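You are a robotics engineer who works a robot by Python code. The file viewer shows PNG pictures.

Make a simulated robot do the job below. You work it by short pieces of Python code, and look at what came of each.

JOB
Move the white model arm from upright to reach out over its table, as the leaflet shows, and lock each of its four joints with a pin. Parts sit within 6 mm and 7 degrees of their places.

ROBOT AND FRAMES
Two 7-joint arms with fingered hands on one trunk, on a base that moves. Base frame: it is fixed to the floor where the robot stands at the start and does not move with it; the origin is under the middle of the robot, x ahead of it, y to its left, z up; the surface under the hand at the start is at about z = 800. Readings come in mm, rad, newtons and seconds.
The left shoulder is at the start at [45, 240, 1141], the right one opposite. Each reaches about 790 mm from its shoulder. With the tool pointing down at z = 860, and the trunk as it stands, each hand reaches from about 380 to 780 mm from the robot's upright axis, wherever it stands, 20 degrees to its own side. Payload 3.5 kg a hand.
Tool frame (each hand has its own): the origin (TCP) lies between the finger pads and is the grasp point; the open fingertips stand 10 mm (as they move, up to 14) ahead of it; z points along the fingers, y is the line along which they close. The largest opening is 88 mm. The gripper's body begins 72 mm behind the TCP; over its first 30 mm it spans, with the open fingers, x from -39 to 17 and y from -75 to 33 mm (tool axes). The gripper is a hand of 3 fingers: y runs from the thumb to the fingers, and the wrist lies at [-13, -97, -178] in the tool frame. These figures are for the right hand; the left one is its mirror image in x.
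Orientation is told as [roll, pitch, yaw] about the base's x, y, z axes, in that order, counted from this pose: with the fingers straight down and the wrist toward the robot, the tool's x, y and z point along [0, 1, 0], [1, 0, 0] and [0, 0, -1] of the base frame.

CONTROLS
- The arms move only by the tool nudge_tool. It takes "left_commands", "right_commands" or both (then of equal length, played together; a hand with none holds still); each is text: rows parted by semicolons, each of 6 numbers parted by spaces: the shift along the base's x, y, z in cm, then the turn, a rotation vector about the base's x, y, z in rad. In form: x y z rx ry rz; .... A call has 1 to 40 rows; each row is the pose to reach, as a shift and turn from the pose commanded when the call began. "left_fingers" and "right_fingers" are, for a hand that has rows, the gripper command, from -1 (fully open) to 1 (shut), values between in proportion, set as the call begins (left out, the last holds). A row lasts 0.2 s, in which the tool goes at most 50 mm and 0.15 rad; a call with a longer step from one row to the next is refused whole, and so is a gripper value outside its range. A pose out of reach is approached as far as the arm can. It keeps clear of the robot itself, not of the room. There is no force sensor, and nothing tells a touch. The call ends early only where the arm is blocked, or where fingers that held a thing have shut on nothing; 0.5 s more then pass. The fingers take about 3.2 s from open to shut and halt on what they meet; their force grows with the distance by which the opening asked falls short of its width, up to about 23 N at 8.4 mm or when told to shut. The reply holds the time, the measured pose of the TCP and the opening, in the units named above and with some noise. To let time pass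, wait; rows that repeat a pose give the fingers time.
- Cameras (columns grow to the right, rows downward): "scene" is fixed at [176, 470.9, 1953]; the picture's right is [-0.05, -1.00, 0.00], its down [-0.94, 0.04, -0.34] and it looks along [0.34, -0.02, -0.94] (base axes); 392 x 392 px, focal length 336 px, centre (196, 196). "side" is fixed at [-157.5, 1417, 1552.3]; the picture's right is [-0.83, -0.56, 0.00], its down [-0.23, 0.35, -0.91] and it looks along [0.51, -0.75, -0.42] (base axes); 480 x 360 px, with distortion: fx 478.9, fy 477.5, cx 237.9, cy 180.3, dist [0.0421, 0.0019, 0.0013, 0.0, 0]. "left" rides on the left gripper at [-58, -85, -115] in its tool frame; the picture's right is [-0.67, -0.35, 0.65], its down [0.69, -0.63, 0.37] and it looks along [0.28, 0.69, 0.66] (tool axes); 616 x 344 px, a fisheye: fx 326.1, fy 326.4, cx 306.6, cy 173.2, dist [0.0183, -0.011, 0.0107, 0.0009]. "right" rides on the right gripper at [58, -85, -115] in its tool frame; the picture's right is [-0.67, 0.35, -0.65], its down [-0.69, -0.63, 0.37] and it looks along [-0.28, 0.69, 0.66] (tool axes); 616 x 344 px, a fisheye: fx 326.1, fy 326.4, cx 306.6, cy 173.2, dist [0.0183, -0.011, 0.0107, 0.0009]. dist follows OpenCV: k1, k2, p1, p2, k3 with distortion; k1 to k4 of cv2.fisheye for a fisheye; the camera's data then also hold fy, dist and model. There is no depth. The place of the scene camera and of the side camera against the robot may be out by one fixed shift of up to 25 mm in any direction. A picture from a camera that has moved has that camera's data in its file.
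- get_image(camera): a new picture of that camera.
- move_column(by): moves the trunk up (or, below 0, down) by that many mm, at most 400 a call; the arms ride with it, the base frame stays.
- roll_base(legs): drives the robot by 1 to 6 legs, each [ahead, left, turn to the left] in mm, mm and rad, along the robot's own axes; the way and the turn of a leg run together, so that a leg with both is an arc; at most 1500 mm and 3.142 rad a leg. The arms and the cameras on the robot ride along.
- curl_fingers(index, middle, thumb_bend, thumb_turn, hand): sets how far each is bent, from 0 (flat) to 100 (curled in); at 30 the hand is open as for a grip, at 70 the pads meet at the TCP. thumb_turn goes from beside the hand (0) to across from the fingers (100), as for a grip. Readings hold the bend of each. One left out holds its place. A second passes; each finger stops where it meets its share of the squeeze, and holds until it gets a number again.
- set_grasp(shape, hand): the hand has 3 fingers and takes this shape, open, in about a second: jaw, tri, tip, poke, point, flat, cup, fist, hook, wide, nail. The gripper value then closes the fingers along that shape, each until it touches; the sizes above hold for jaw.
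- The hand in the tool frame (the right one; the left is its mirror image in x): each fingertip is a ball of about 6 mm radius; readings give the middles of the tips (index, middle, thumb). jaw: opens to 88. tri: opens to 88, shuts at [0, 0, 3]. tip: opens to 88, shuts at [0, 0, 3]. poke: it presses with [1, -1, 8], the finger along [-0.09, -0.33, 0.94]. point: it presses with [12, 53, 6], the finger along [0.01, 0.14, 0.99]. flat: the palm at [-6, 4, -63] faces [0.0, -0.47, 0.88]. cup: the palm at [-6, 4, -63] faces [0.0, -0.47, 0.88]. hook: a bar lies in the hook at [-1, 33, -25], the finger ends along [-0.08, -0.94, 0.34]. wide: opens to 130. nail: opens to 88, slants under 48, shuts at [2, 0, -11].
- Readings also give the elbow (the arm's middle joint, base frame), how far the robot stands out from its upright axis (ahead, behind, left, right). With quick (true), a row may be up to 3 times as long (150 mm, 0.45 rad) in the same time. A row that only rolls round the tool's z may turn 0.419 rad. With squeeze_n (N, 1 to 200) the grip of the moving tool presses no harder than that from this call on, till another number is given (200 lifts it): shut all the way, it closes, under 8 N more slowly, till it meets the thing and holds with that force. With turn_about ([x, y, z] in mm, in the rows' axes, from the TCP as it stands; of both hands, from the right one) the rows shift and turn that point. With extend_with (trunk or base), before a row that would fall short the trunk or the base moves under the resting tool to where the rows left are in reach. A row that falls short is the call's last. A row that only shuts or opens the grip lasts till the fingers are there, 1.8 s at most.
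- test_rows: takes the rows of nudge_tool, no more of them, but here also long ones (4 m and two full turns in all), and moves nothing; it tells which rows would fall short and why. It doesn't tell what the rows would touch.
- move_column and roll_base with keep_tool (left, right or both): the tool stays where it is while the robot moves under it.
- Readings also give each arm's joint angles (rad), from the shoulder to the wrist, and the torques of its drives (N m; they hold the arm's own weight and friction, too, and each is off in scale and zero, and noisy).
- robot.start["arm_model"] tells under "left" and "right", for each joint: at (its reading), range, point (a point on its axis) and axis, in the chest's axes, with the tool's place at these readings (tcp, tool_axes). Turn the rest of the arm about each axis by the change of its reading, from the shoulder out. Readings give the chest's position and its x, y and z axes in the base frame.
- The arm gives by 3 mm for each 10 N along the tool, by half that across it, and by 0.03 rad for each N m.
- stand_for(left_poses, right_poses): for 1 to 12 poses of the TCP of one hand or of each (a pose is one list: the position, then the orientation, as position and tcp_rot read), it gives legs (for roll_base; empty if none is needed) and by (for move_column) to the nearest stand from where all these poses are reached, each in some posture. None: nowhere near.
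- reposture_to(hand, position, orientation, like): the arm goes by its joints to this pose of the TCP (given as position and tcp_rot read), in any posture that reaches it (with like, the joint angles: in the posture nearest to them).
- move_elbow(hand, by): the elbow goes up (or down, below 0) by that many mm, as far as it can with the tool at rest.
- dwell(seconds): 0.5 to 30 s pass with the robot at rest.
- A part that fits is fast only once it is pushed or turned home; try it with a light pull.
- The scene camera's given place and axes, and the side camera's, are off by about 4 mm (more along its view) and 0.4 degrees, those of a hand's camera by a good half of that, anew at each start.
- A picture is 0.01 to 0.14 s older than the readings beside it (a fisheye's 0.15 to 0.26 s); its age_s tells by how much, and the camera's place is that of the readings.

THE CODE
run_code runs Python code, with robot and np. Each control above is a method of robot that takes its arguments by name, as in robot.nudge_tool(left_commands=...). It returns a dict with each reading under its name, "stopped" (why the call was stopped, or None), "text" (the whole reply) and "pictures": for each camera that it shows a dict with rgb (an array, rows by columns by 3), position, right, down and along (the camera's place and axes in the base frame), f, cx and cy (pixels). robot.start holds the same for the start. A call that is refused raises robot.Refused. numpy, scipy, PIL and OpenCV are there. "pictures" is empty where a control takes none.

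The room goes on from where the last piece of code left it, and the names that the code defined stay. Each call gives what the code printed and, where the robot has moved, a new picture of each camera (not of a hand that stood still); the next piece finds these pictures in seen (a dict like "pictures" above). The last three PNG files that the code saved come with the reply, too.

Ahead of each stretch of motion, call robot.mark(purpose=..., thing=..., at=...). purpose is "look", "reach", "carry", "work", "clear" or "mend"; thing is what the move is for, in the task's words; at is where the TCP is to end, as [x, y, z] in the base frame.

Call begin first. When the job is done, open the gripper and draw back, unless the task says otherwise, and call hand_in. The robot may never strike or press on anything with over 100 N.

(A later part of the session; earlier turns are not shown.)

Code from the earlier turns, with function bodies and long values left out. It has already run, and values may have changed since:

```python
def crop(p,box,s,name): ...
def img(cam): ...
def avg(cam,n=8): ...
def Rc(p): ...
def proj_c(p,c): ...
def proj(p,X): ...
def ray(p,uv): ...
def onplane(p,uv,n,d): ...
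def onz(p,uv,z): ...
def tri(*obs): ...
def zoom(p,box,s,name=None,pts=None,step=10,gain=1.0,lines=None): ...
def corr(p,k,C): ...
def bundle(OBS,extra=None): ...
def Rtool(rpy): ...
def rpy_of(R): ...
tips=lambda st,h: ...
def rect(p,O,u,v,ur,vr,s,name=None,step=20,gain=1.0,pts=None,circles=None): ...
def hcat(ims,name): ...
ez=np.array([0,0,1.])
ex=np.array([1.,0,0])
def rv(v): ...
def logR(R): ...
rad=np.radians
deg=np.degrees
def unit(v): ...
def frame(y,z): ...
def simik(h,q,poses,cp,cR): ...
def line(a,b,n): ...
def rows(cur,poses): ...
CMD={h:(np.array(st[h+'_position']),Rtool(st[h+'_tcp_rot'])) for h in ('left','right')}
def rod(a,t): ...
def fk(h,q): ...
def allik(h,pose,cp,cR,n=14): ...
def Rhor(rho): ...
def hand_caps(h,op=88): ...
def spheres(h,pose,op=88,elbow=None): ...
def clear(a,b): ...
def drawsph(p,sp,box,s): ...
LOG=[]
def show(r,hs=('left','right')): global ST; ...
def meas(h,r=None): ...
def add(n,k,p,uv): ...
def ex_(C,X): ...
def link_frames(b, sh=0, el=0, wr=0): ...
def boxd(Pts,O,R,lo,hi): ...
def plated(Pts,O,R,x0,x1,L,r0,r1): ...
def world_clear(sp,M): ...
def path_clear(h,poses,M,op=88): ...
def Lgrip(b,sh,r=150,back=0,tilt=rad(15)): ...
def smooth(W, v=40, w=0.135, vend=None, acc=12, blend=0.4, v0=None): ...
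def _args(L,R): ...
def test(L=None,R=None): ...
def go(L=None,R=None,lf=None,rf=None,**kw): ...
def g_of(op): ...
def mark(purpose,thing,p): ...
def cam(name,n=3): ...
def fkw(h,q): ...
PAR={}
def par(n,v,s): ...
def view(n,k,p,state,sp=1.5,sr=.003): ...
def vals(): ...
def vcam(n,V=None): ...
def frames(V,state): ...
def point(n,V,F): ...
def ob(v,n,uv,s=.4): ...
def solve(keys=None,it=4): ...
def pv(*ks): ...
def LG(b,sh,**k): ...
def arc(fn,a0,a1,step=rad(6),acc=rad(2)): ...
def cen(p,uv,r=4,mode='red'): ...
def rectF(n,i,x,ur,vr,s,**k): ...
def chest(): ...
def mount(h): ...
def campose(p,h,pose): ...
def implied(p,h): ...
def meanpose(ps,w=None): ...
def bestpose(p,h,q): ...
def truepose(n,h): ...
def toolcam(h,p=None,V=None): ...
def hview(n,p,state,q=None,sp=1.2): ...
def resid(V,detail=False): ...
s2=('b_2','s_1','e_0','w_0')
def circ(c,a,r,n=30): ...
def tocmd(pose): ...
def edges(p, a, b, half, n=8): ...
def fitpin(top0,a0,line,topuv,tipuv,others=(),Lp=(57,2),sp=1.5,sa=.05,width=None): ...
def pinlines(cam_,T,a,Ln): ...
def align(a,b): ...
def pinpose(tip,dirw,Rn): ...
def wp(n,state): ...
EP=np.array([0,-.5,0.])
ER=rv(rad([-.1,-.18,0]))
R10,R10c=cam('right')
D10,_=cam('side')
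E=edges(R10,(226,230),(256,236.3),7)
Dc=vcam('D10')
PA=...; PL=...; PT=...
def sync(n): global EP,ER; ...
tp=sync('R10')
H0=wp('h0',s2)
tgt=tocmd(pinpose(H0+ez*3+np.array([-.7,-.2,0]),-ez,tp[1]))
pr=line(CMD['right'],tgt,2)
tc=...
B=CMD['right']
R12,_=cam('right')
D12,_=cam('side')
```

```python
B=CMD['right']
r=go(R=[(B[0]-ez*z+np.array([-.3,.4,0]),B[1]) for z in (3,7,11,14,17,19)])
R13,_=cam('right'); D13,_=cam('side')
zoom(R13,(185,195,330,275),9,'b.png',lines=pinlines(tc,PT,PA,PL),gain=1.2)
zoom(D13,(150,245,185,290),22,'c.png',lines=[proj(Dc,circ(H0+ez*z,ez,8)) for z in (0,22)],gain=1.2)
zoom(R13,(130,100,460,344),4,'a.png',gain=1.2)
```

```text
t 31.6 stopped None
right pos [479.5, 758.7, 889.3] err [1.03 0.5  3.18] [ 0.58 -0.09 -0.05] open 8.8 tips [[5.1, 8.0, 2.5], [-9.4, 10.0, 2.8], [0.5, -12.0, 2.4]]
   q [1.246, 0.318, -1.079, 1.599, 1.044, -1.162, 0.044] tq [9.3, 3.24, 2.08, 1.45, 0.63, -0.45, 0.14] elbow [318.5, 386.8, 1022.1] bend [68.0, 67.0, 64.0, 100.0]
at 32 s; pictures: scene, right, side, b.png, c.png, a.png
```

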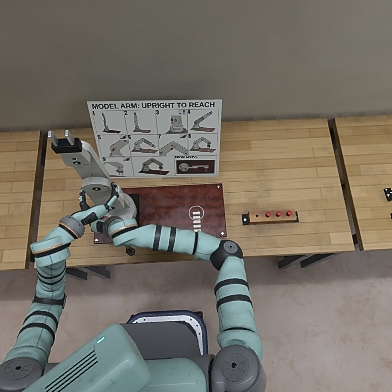

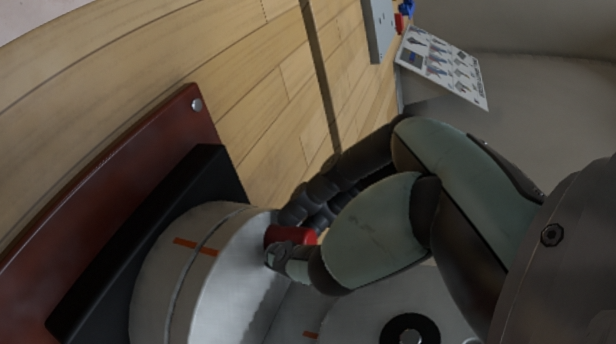

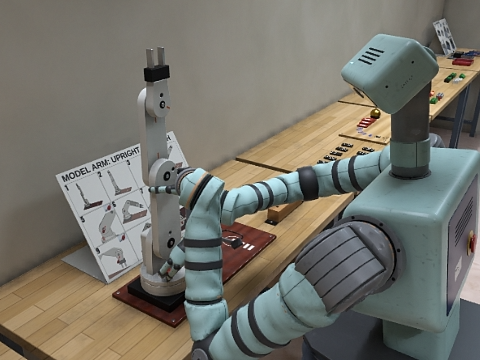

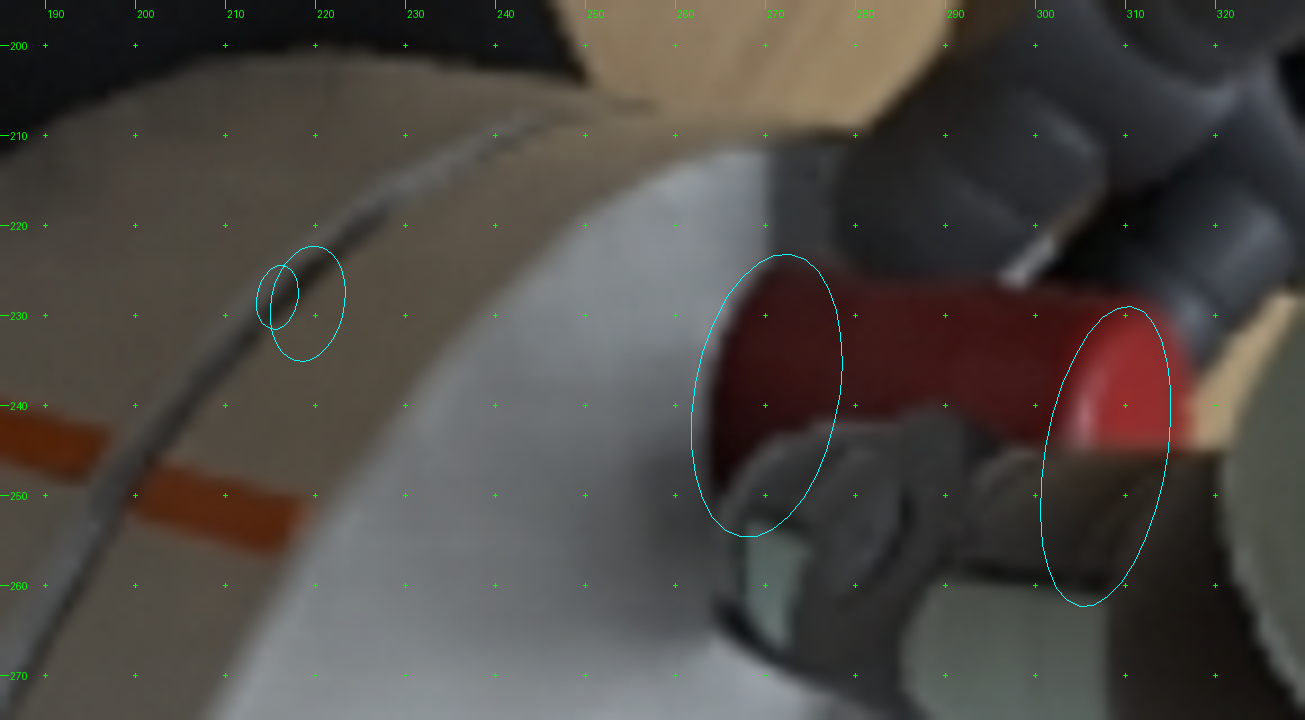

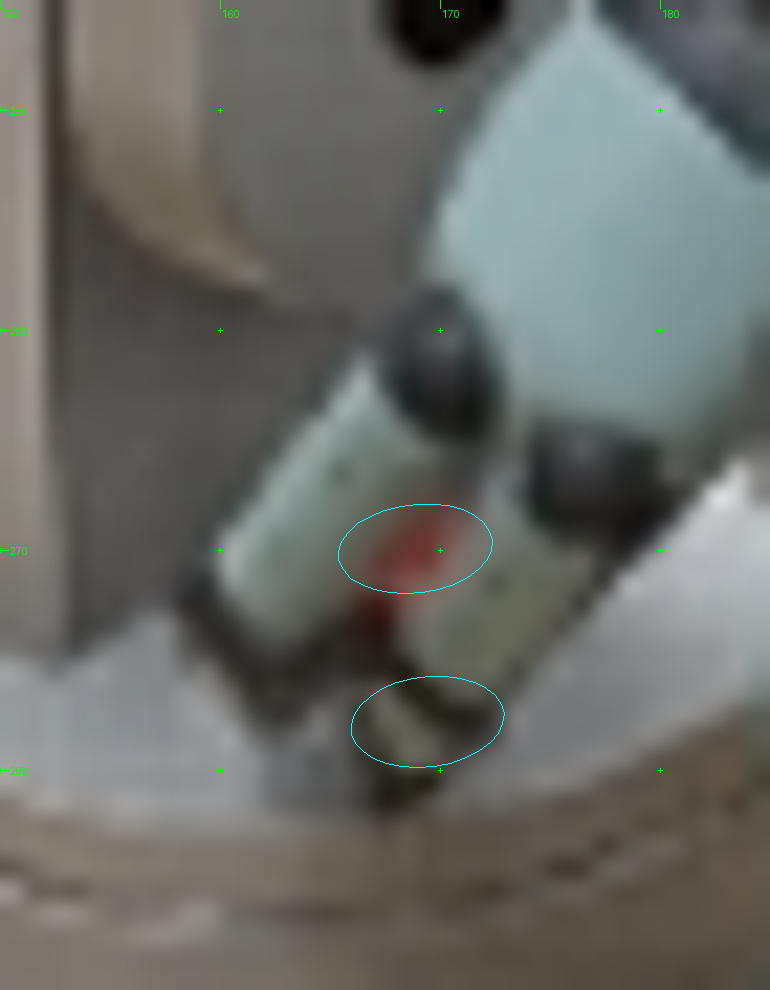

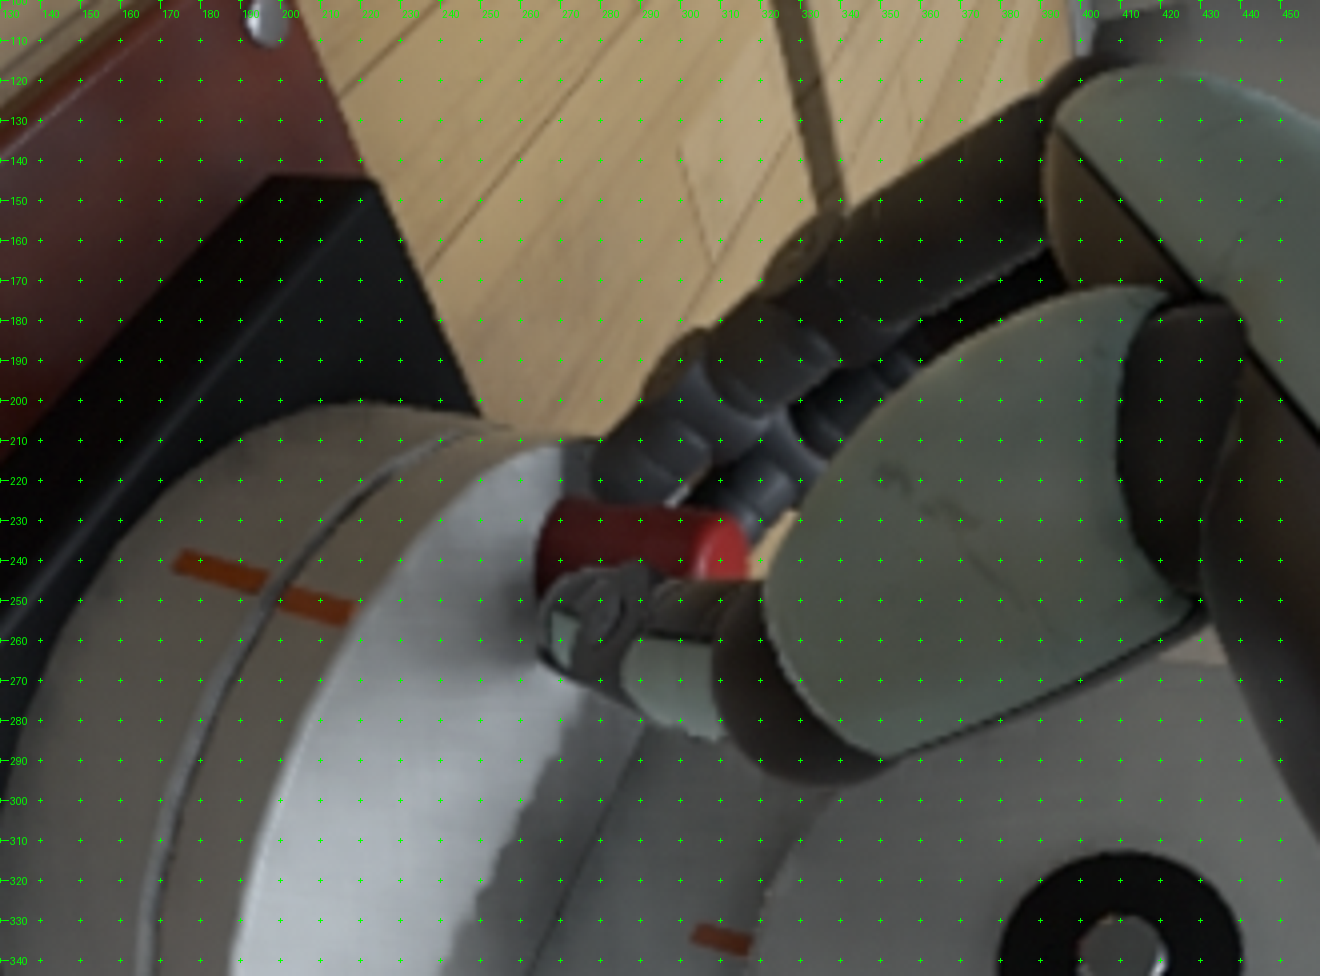

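```python
B=CMD['right']
r=go(R=[(B[0]+ez*z,B[1]) for z in (2.5,5,6)])
R14,_=cam('right')
hcat([zoom(p,(190,205,325,275),5,lines=pinlines(tc,PT,PA,PL),gain=1.4) for p in (R13,R14)],'a.png')
zoom(R14,(235,205,325,275),12,'b.png',gain=1.5)
```

```text
t 32.5 stopped None
right pos [477.4, 759.0, 891.9] err [-1.07  0.8  -0.22] [ 0.   -0.03  0.06] open 7.8 tips [[5.0, 8.2, 4.0], [-9.4, 10.0, 2.8], [1.5, -11.9, 1.9]]
   q [1.255, 0.318, -1.079, 1.606, 1.056, -1.182, 0.054] tq [13.24, 2.02, 5.02, 3.28, -0.11, 0.16, 0.09] elbow [320.6, 387.2, 1021.3] bend [67.0, 66.0, 64.0, 100.0]
at 33 s; pictures: scene, side, a.png, b.png
```

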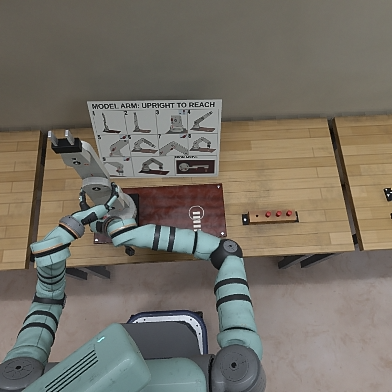

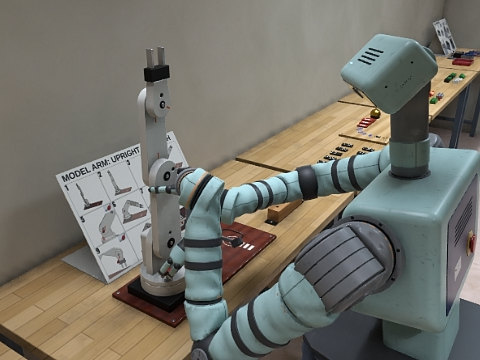

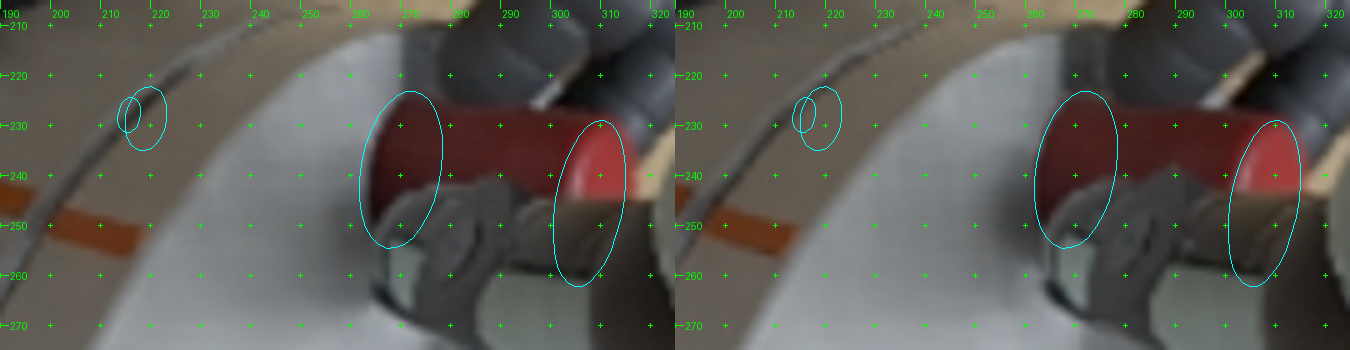

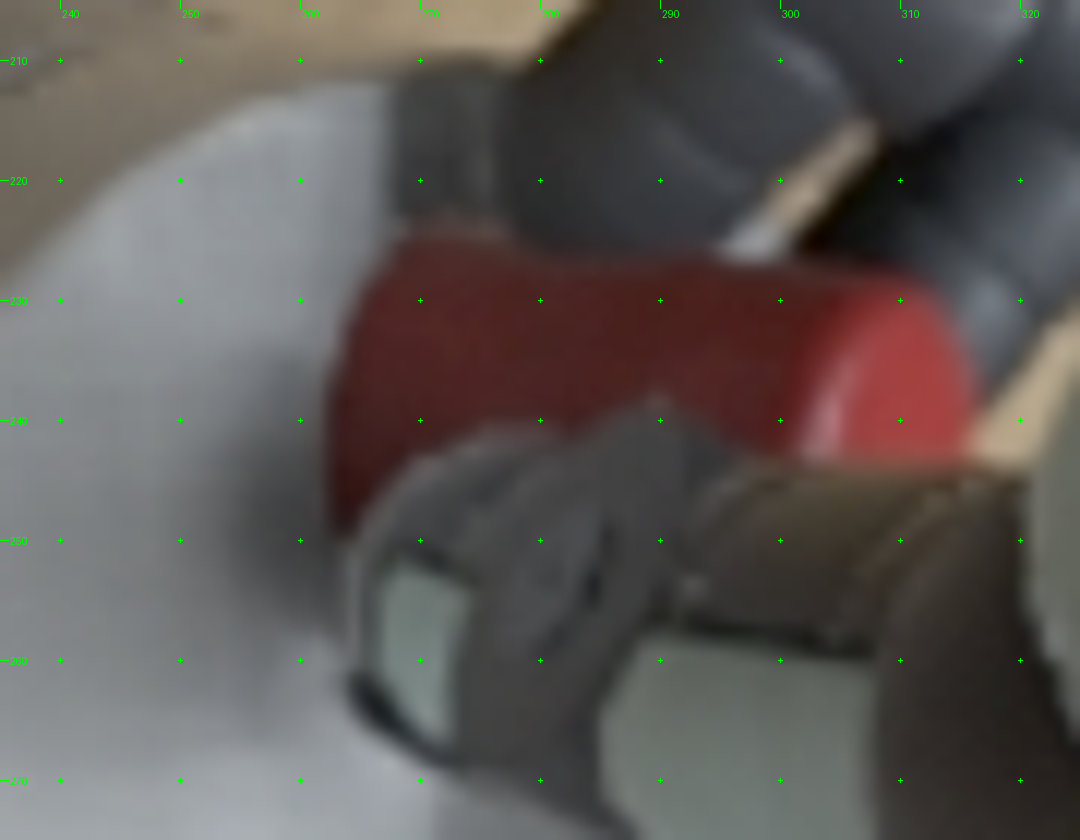

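```python
r=go(R=[(B[0]+ez*z,B[1]) for z in (8,9.5)])
R15,_=cam('right')
hcat([zoom(p,(190,205,325,275),5,lines=pinlines(tc,PT,PA,PL),gain=1.4) for p in (R13,R15)],'a.png')
```

```text
t 33.9 stopped None
right pos [477.0, 757.6, 895.9] err [-1.47 -0.6   0.28] [ 0.   -0.03  0.06] open 8.5 tips [[5.0, 8.2, 4.0], [-9.4, 10.0, 2.8], [-0.5, -12.6, 1.9]]
   q [1.262, 0.319, -1.075, 1.613, 1.063, -1.19, 0.061] tq [13.44, 1.65, 5.2, 3.44, 0.09, 0.4, 0.08] elbow [321.3, 388.1, 1020.1] bend [68.0, 67.0, 64.0, 100.0]
at 34 s; pictures: scene, right, side, a.png
```

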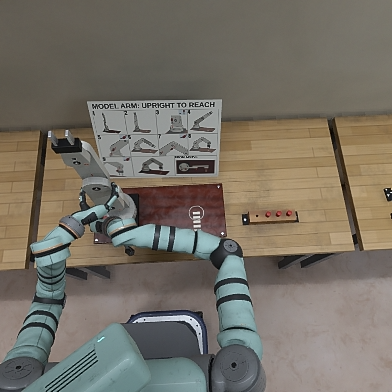

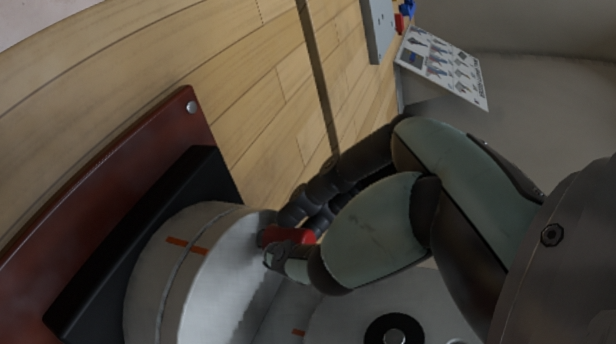

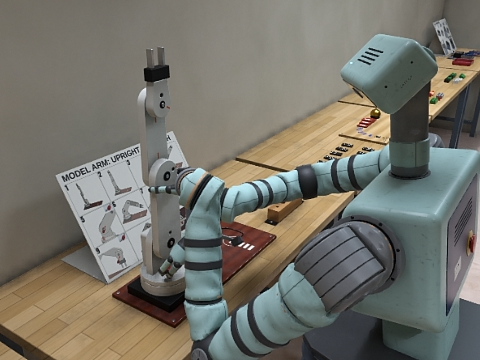

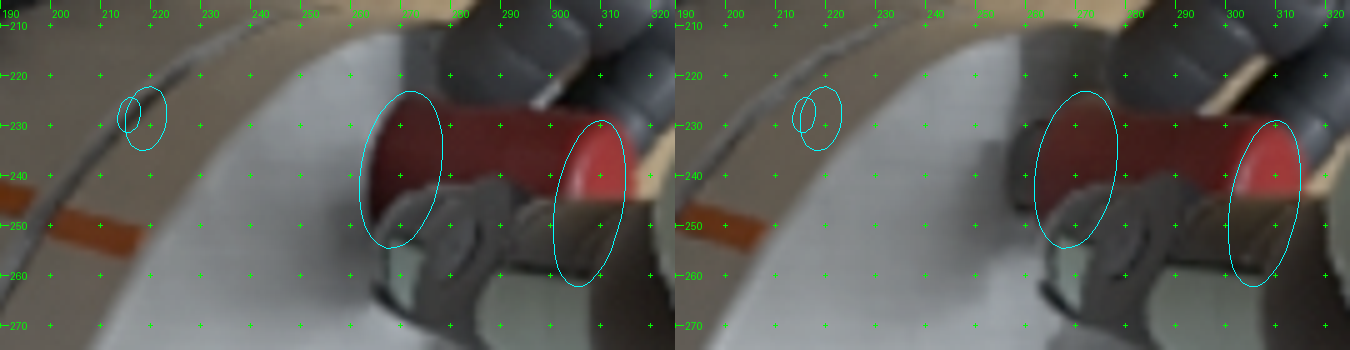

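```python
r=go(R=[(B[0]+ez*z,B[1]) for z in (6,2,-1,-3,-4)],rf=1,squeeze_n=22)
R16,_=cam('right')
hcat([zoom(p,(190,205,325,275),5,lines=pinlines(tc,PT,PA,PL),gain=1.4) for p in (R13,R16)],'a.png')
def force(h,q,qref):
    p,R,pts,axs=fk(h,q[h+'_joint angles']); J=np.cross(axs,p-pts)/1000; d=np.array(q[h+'_joint torques'])-np.array(qref[h+'_joint torques'])
    w=1/np.array([.8,.8,.5,.5,.15,.15,.05]); F=np.linalg.lstsq(J*w[:,None],d*w,rcond=None)[0]
    return np.array(q['chest axes']).T@F
for q in LOG[-4:]: print(force('right',q,LOG[-5]))
```

```text
t 35.4 stopped None
right pos [474.0, 758.5, 886.6] err [-4.47  0.3   4.48] [-0.05 -0.09  0.06] open 5.6 tips [[5.0, -2.0, 0.5], [-7.1, 9.4, 2.1], [-0.6, -8.5, 1.0]]
   q [1.243, 0.312, -1.086, 1.602, 1.037, -1.169, 0.051] tq [8.66, 5.5, 1.39, -2.34, -0.38, -1.07, -0.03] elbow [317.3, 387.1, 1020.2] bend [73.0, 68.0, 66.0, 100.0]
[-3.05 -3.59 -5.43]
[-2.25 -2.09  2.58]
[-2.69 -1.1   2.75]
[  6.43  -0.76 -12.27]
at 35 s; pictures: scene, right, side, a.png
```

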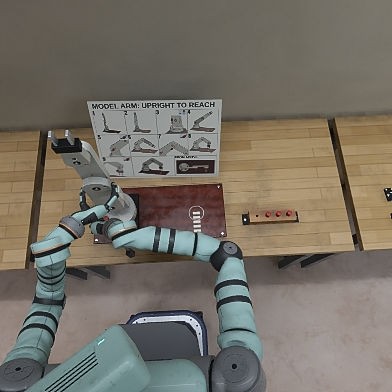

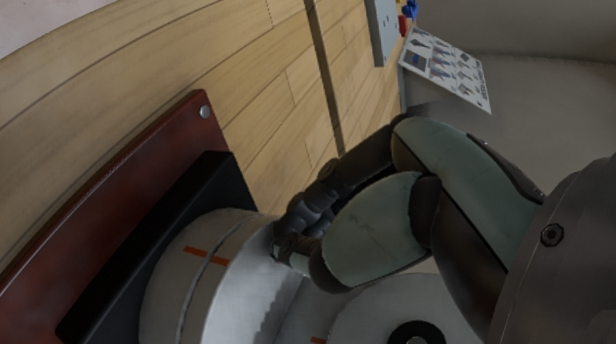

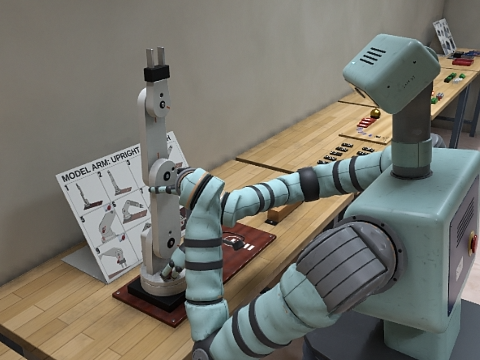

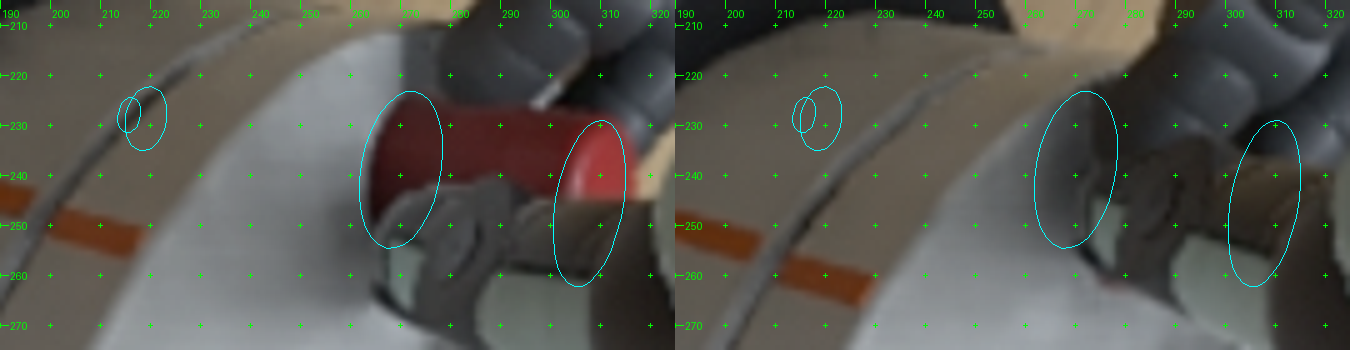

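```python
B2=CMD['right']
mark('clear','first pin',B2[0]+np.array([-40,0,40]))
r=go(R=[(B2[0]+np.array(d),B2[1]) for d in ((-1,0,2),(-1.5,0,4),(-1.5,0,5),(-1.5,0,6),(-3,0,10),(-10,0,18))],rf=g_of(36),squeeze_n=10)
R17,_=cam('right'); D17,_=cam('side')
zoom(R17,(160,150,380,320),6,'a.png',gain=1.4)
zoom(D17,(150,245,185,290),18,'c.png',lines=[proj(Dc,circ(H0+ez*z,ez,8)) for z in (0,22)],gain=1.2)
```

```text
t 37.1 stopped None
right pos [468.7, 758.8, 900.5] err [0.23 0.6  0.38] [-0.11 -0.09  0.12] open 35.1 tips [[5.0, 23.8, 4.0], [-9.2, 24.4, 4.5], [-0.1, -26.2, 2.4]]
   q [1.262, 0.325, -1.075, 1.655, 1.061, -1.225, 0.101] tq [13.23, 2.38, 5.13, 2.62, -0.07, 0.22, 0.01] elbow [321.3, 385.7, 1025.7] bend [53.0, 53.0, 54.0, 100.0]
at 37 s; pictures: scene, right, side, a.png, c.png
```

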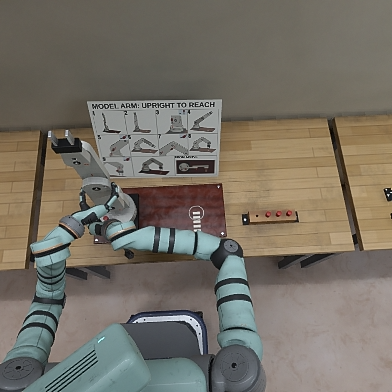

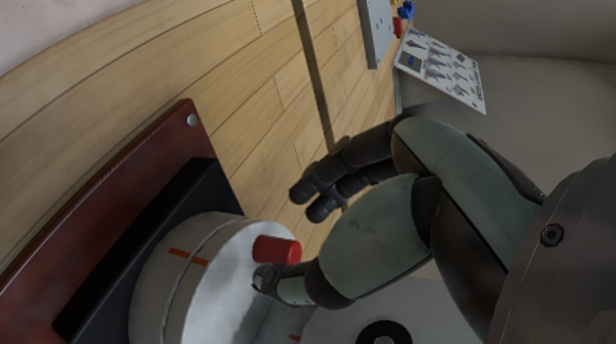

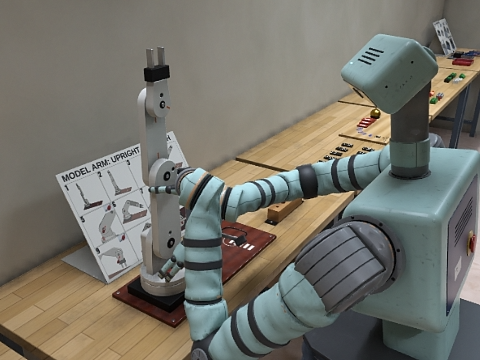

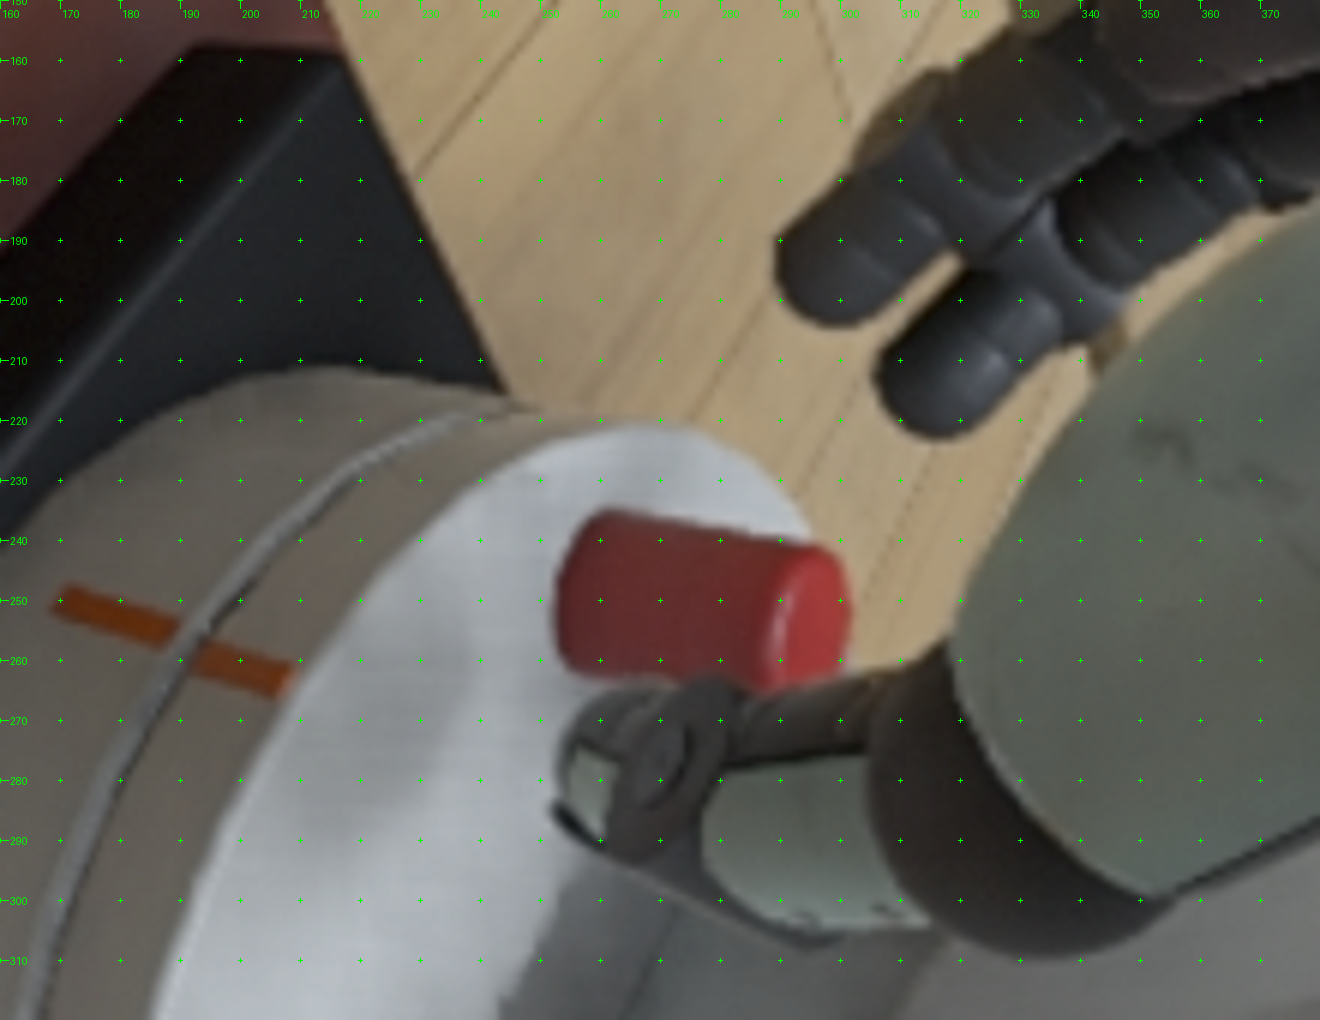

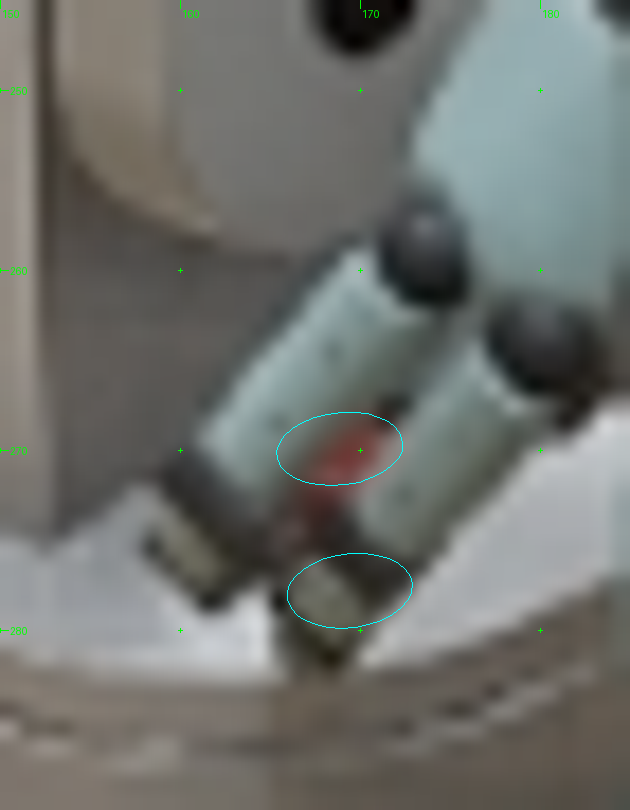

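```python
GP=np.array([-1.3,-0.8,3.0]); DEPTH=12.
Rp=Rtool([0,0,rad(45)])
def pickpose(i): return (PAR['p%d'%i]['v']-ez*DEPTH-Rp@GP,Rp)
EP=np.array([.5,-1.,1.]); ER=rv(rad([-.15,-.2,0]))
g=tocmd(pickpose(2)); c=CMD['right']
pr=smooth([c,(c[0]+np.array([-40,-5,28]),c[1]),(g[0]+ez*55,g[1]),g],v=45,vend=6)
print(len(pr),path_clear('right',pr,(0,),36))
if test(R=pr):
    mark('reach','second pin',g[0])
    r=go(R=pr)
    R18,R18c=cam('right'); S18,_=cam('scene'); D18,_=cam('side'); L18,_=cam('left'); ST18=ST
    top=GP-ez*DEPTH; at=ez.copy(); T=np.array(ST['right_fingertips'])
    Pw=np.array([PAR[k]['v'] for k in ('RL','rk1','p2','p3','p4','NR','FR')]); print(proj(R18c,Pw))
    zoom(R18,(160,140,380,344),5.5,'a.png',lines=[proj(tc,circ(top+at*d,at,8)) for d in (0.5,21.5)],pts=np.r_[proj(tc,T),proj(R18c,Pw)],gain=1.4)
    zoom(D18,(150,245,185,290),18,'c.png',lines=[proj(Dc,circ(H0+ez*z,ez,8)) for z in (0,22)],gain=1.2)
```

```text
19 {'upper': (32, 2, 0), 'post': (47, 2, 0), 'turn': (19, 0, 0), 'table': (31, 2, 18), 'rack': (5, 2, 18)}
every row is in reach
right fingertips at the last pose, as now bent (base frame): [[496.0, 240.0, 849.0], [506.0, 230.0, 849.0], [465.0, 202.0, 850.0]]
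t 42.0 stopped None
right pos [482.3, 220.8, 854.0] err [-0.25  1.56  0.81] [0.09 0.21 0.03] open 35.2 tips [[5.0, 23.8, 4.0], [-9.2, 24.4, 4.5], [-0.1, -26.2, 2.4]]
   q [0.599, 1.349, -0.571, 1.494, 2.124, -1.063, -0.468] tq [8.84, 12.19, 5.13, 1.14, 0.23, 0.26, 0.09] elbow [140.4, 110.8, 1082.9] bend [53.0, 53.0, 54.0, 100.0]
[[220.41 146.86]
 [262.97 179.2 ]
 [304.18 237.29]
 [323.28 314.15]
 [341.44 386.45]
 [154.03  26.98]
 [329.05  76.9 ]]
at 42 s; pictures: scene, right, side, a.png, c.png
```

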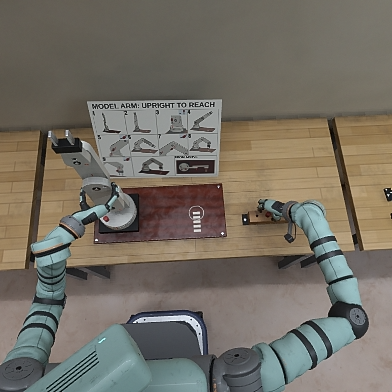

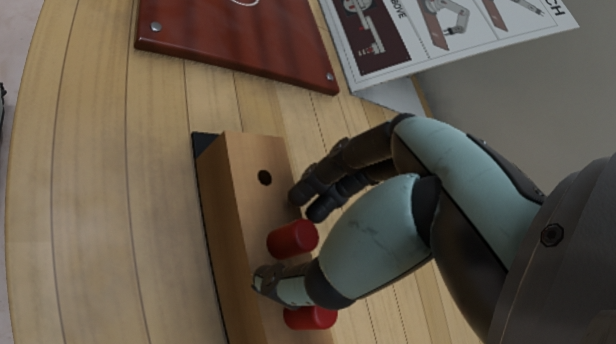

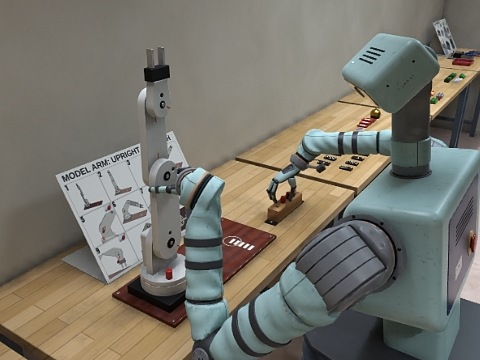

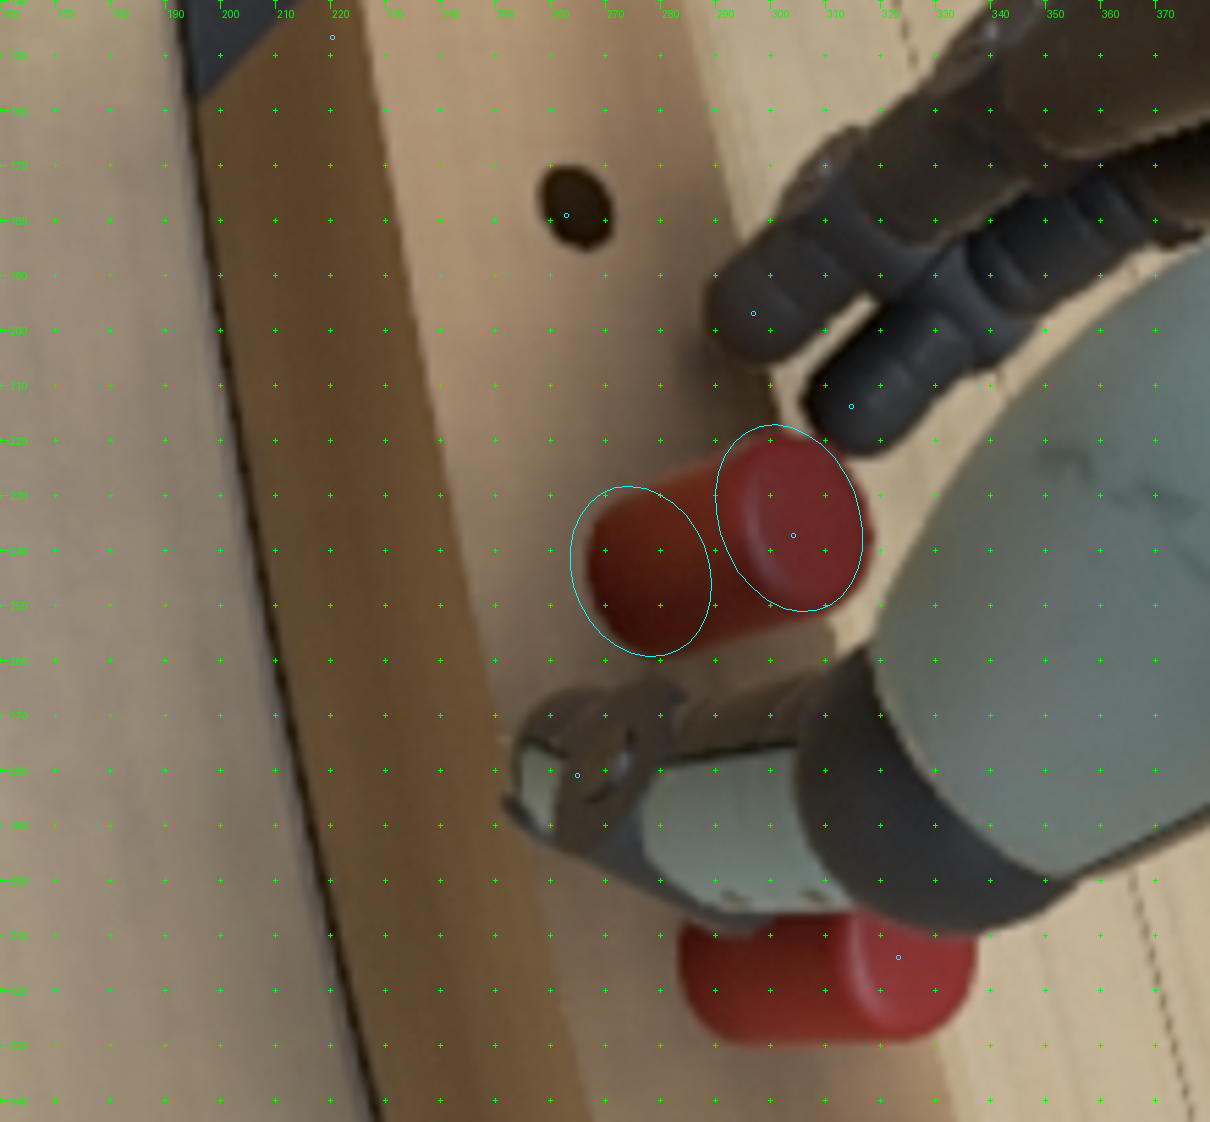

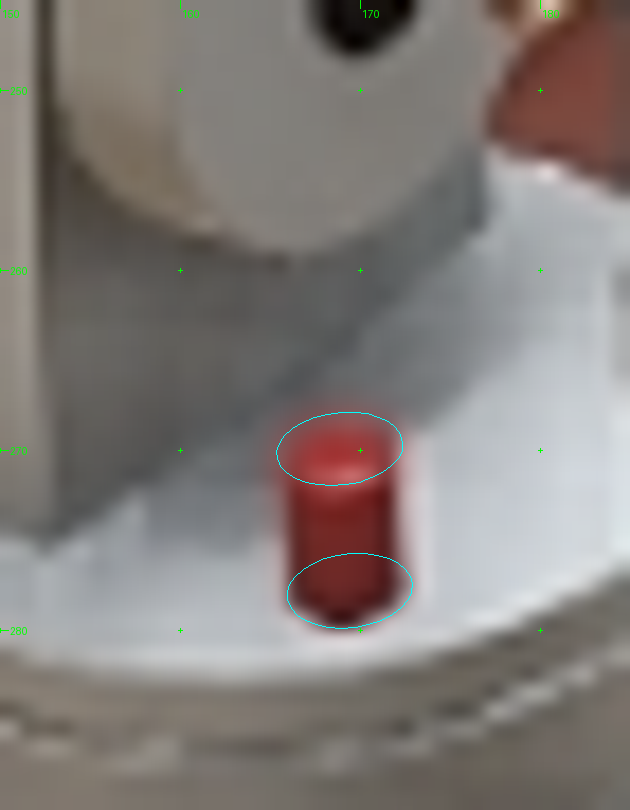

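```python
LB=CMD['left']; SAX=PAR['ax']['v']-np.array([-.8,-2.3,2.5]); sdir=rv(ez*rad(.8))@ex
def LS(a): R=rv(sdir*a); return SAX+R@(LB[0]-SAX),R@LB[1]
SA=rad(49.5)
pl=arc(LS,0,SA,step=rad(5),acc=rad(1.5))
if test(L=pl):
    mark('work','white model arm, shoulder joint',pl[-1][0])
    r=go(L=pl)
    L19,L19c=cam('left'); S19,S19c=cam('scene'); D19,D19c=cam('side'); ST19=ST
    par('s_2',rad(50),.05); par('e_2',0,.05); par('w_2',0,.05); par('b_3',.005,.015); s3=('b_3','s_2','e_2','w_2')
    names=['shub','sh_h','sh_m','el','el_h','whub','wr_h','wr_m','tf','tn','postN','postF']; Pw=np.array([wp(n,s3) for n in names])
    zoom(S19,(100,140,240,240),9,'a.png',pts=proj(S19c,Pw),gain=1.2)
    zoom(D19,(140,80,290,290),6,'b.png',pts=proj(D19c,Pw),gain=1.2)
    zoom(L19,(490,0,616,110),8,'c.png',pts=proj(L19c,Pw))
```

```text
every row is in reach
left fingertips at the last pose, as now bent (base frame): [[513.0, 592.0, 1015.0], [516.0, 581.0, 1024.0], [508.0, 640.0, 1078.0]]
t 45.0 stopped None
left pos [510.1, 611.7, 1048.1] err [-0.83 -3.84  2.44] [-0.07  0.29 -0.31] open 66.7 tips [[-5.2, 38.5, 3.6], [9.7, 39.7, 3.6], [0.2, -41.0, 1.7]]
   q [1.114, 0.204, -0.686, 1.957, 0.916, -2.19, -0.634] tq [12.23, -1.26, 2.66, 3.37, 0.23, 0.64, -0.11] elbow [299.3, 854.3, 986.7] bend [40.0, 40.0, 43.0, 98.0]
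at 45 s; pictures: scene, left, side, a.png, b.png, c.png
```

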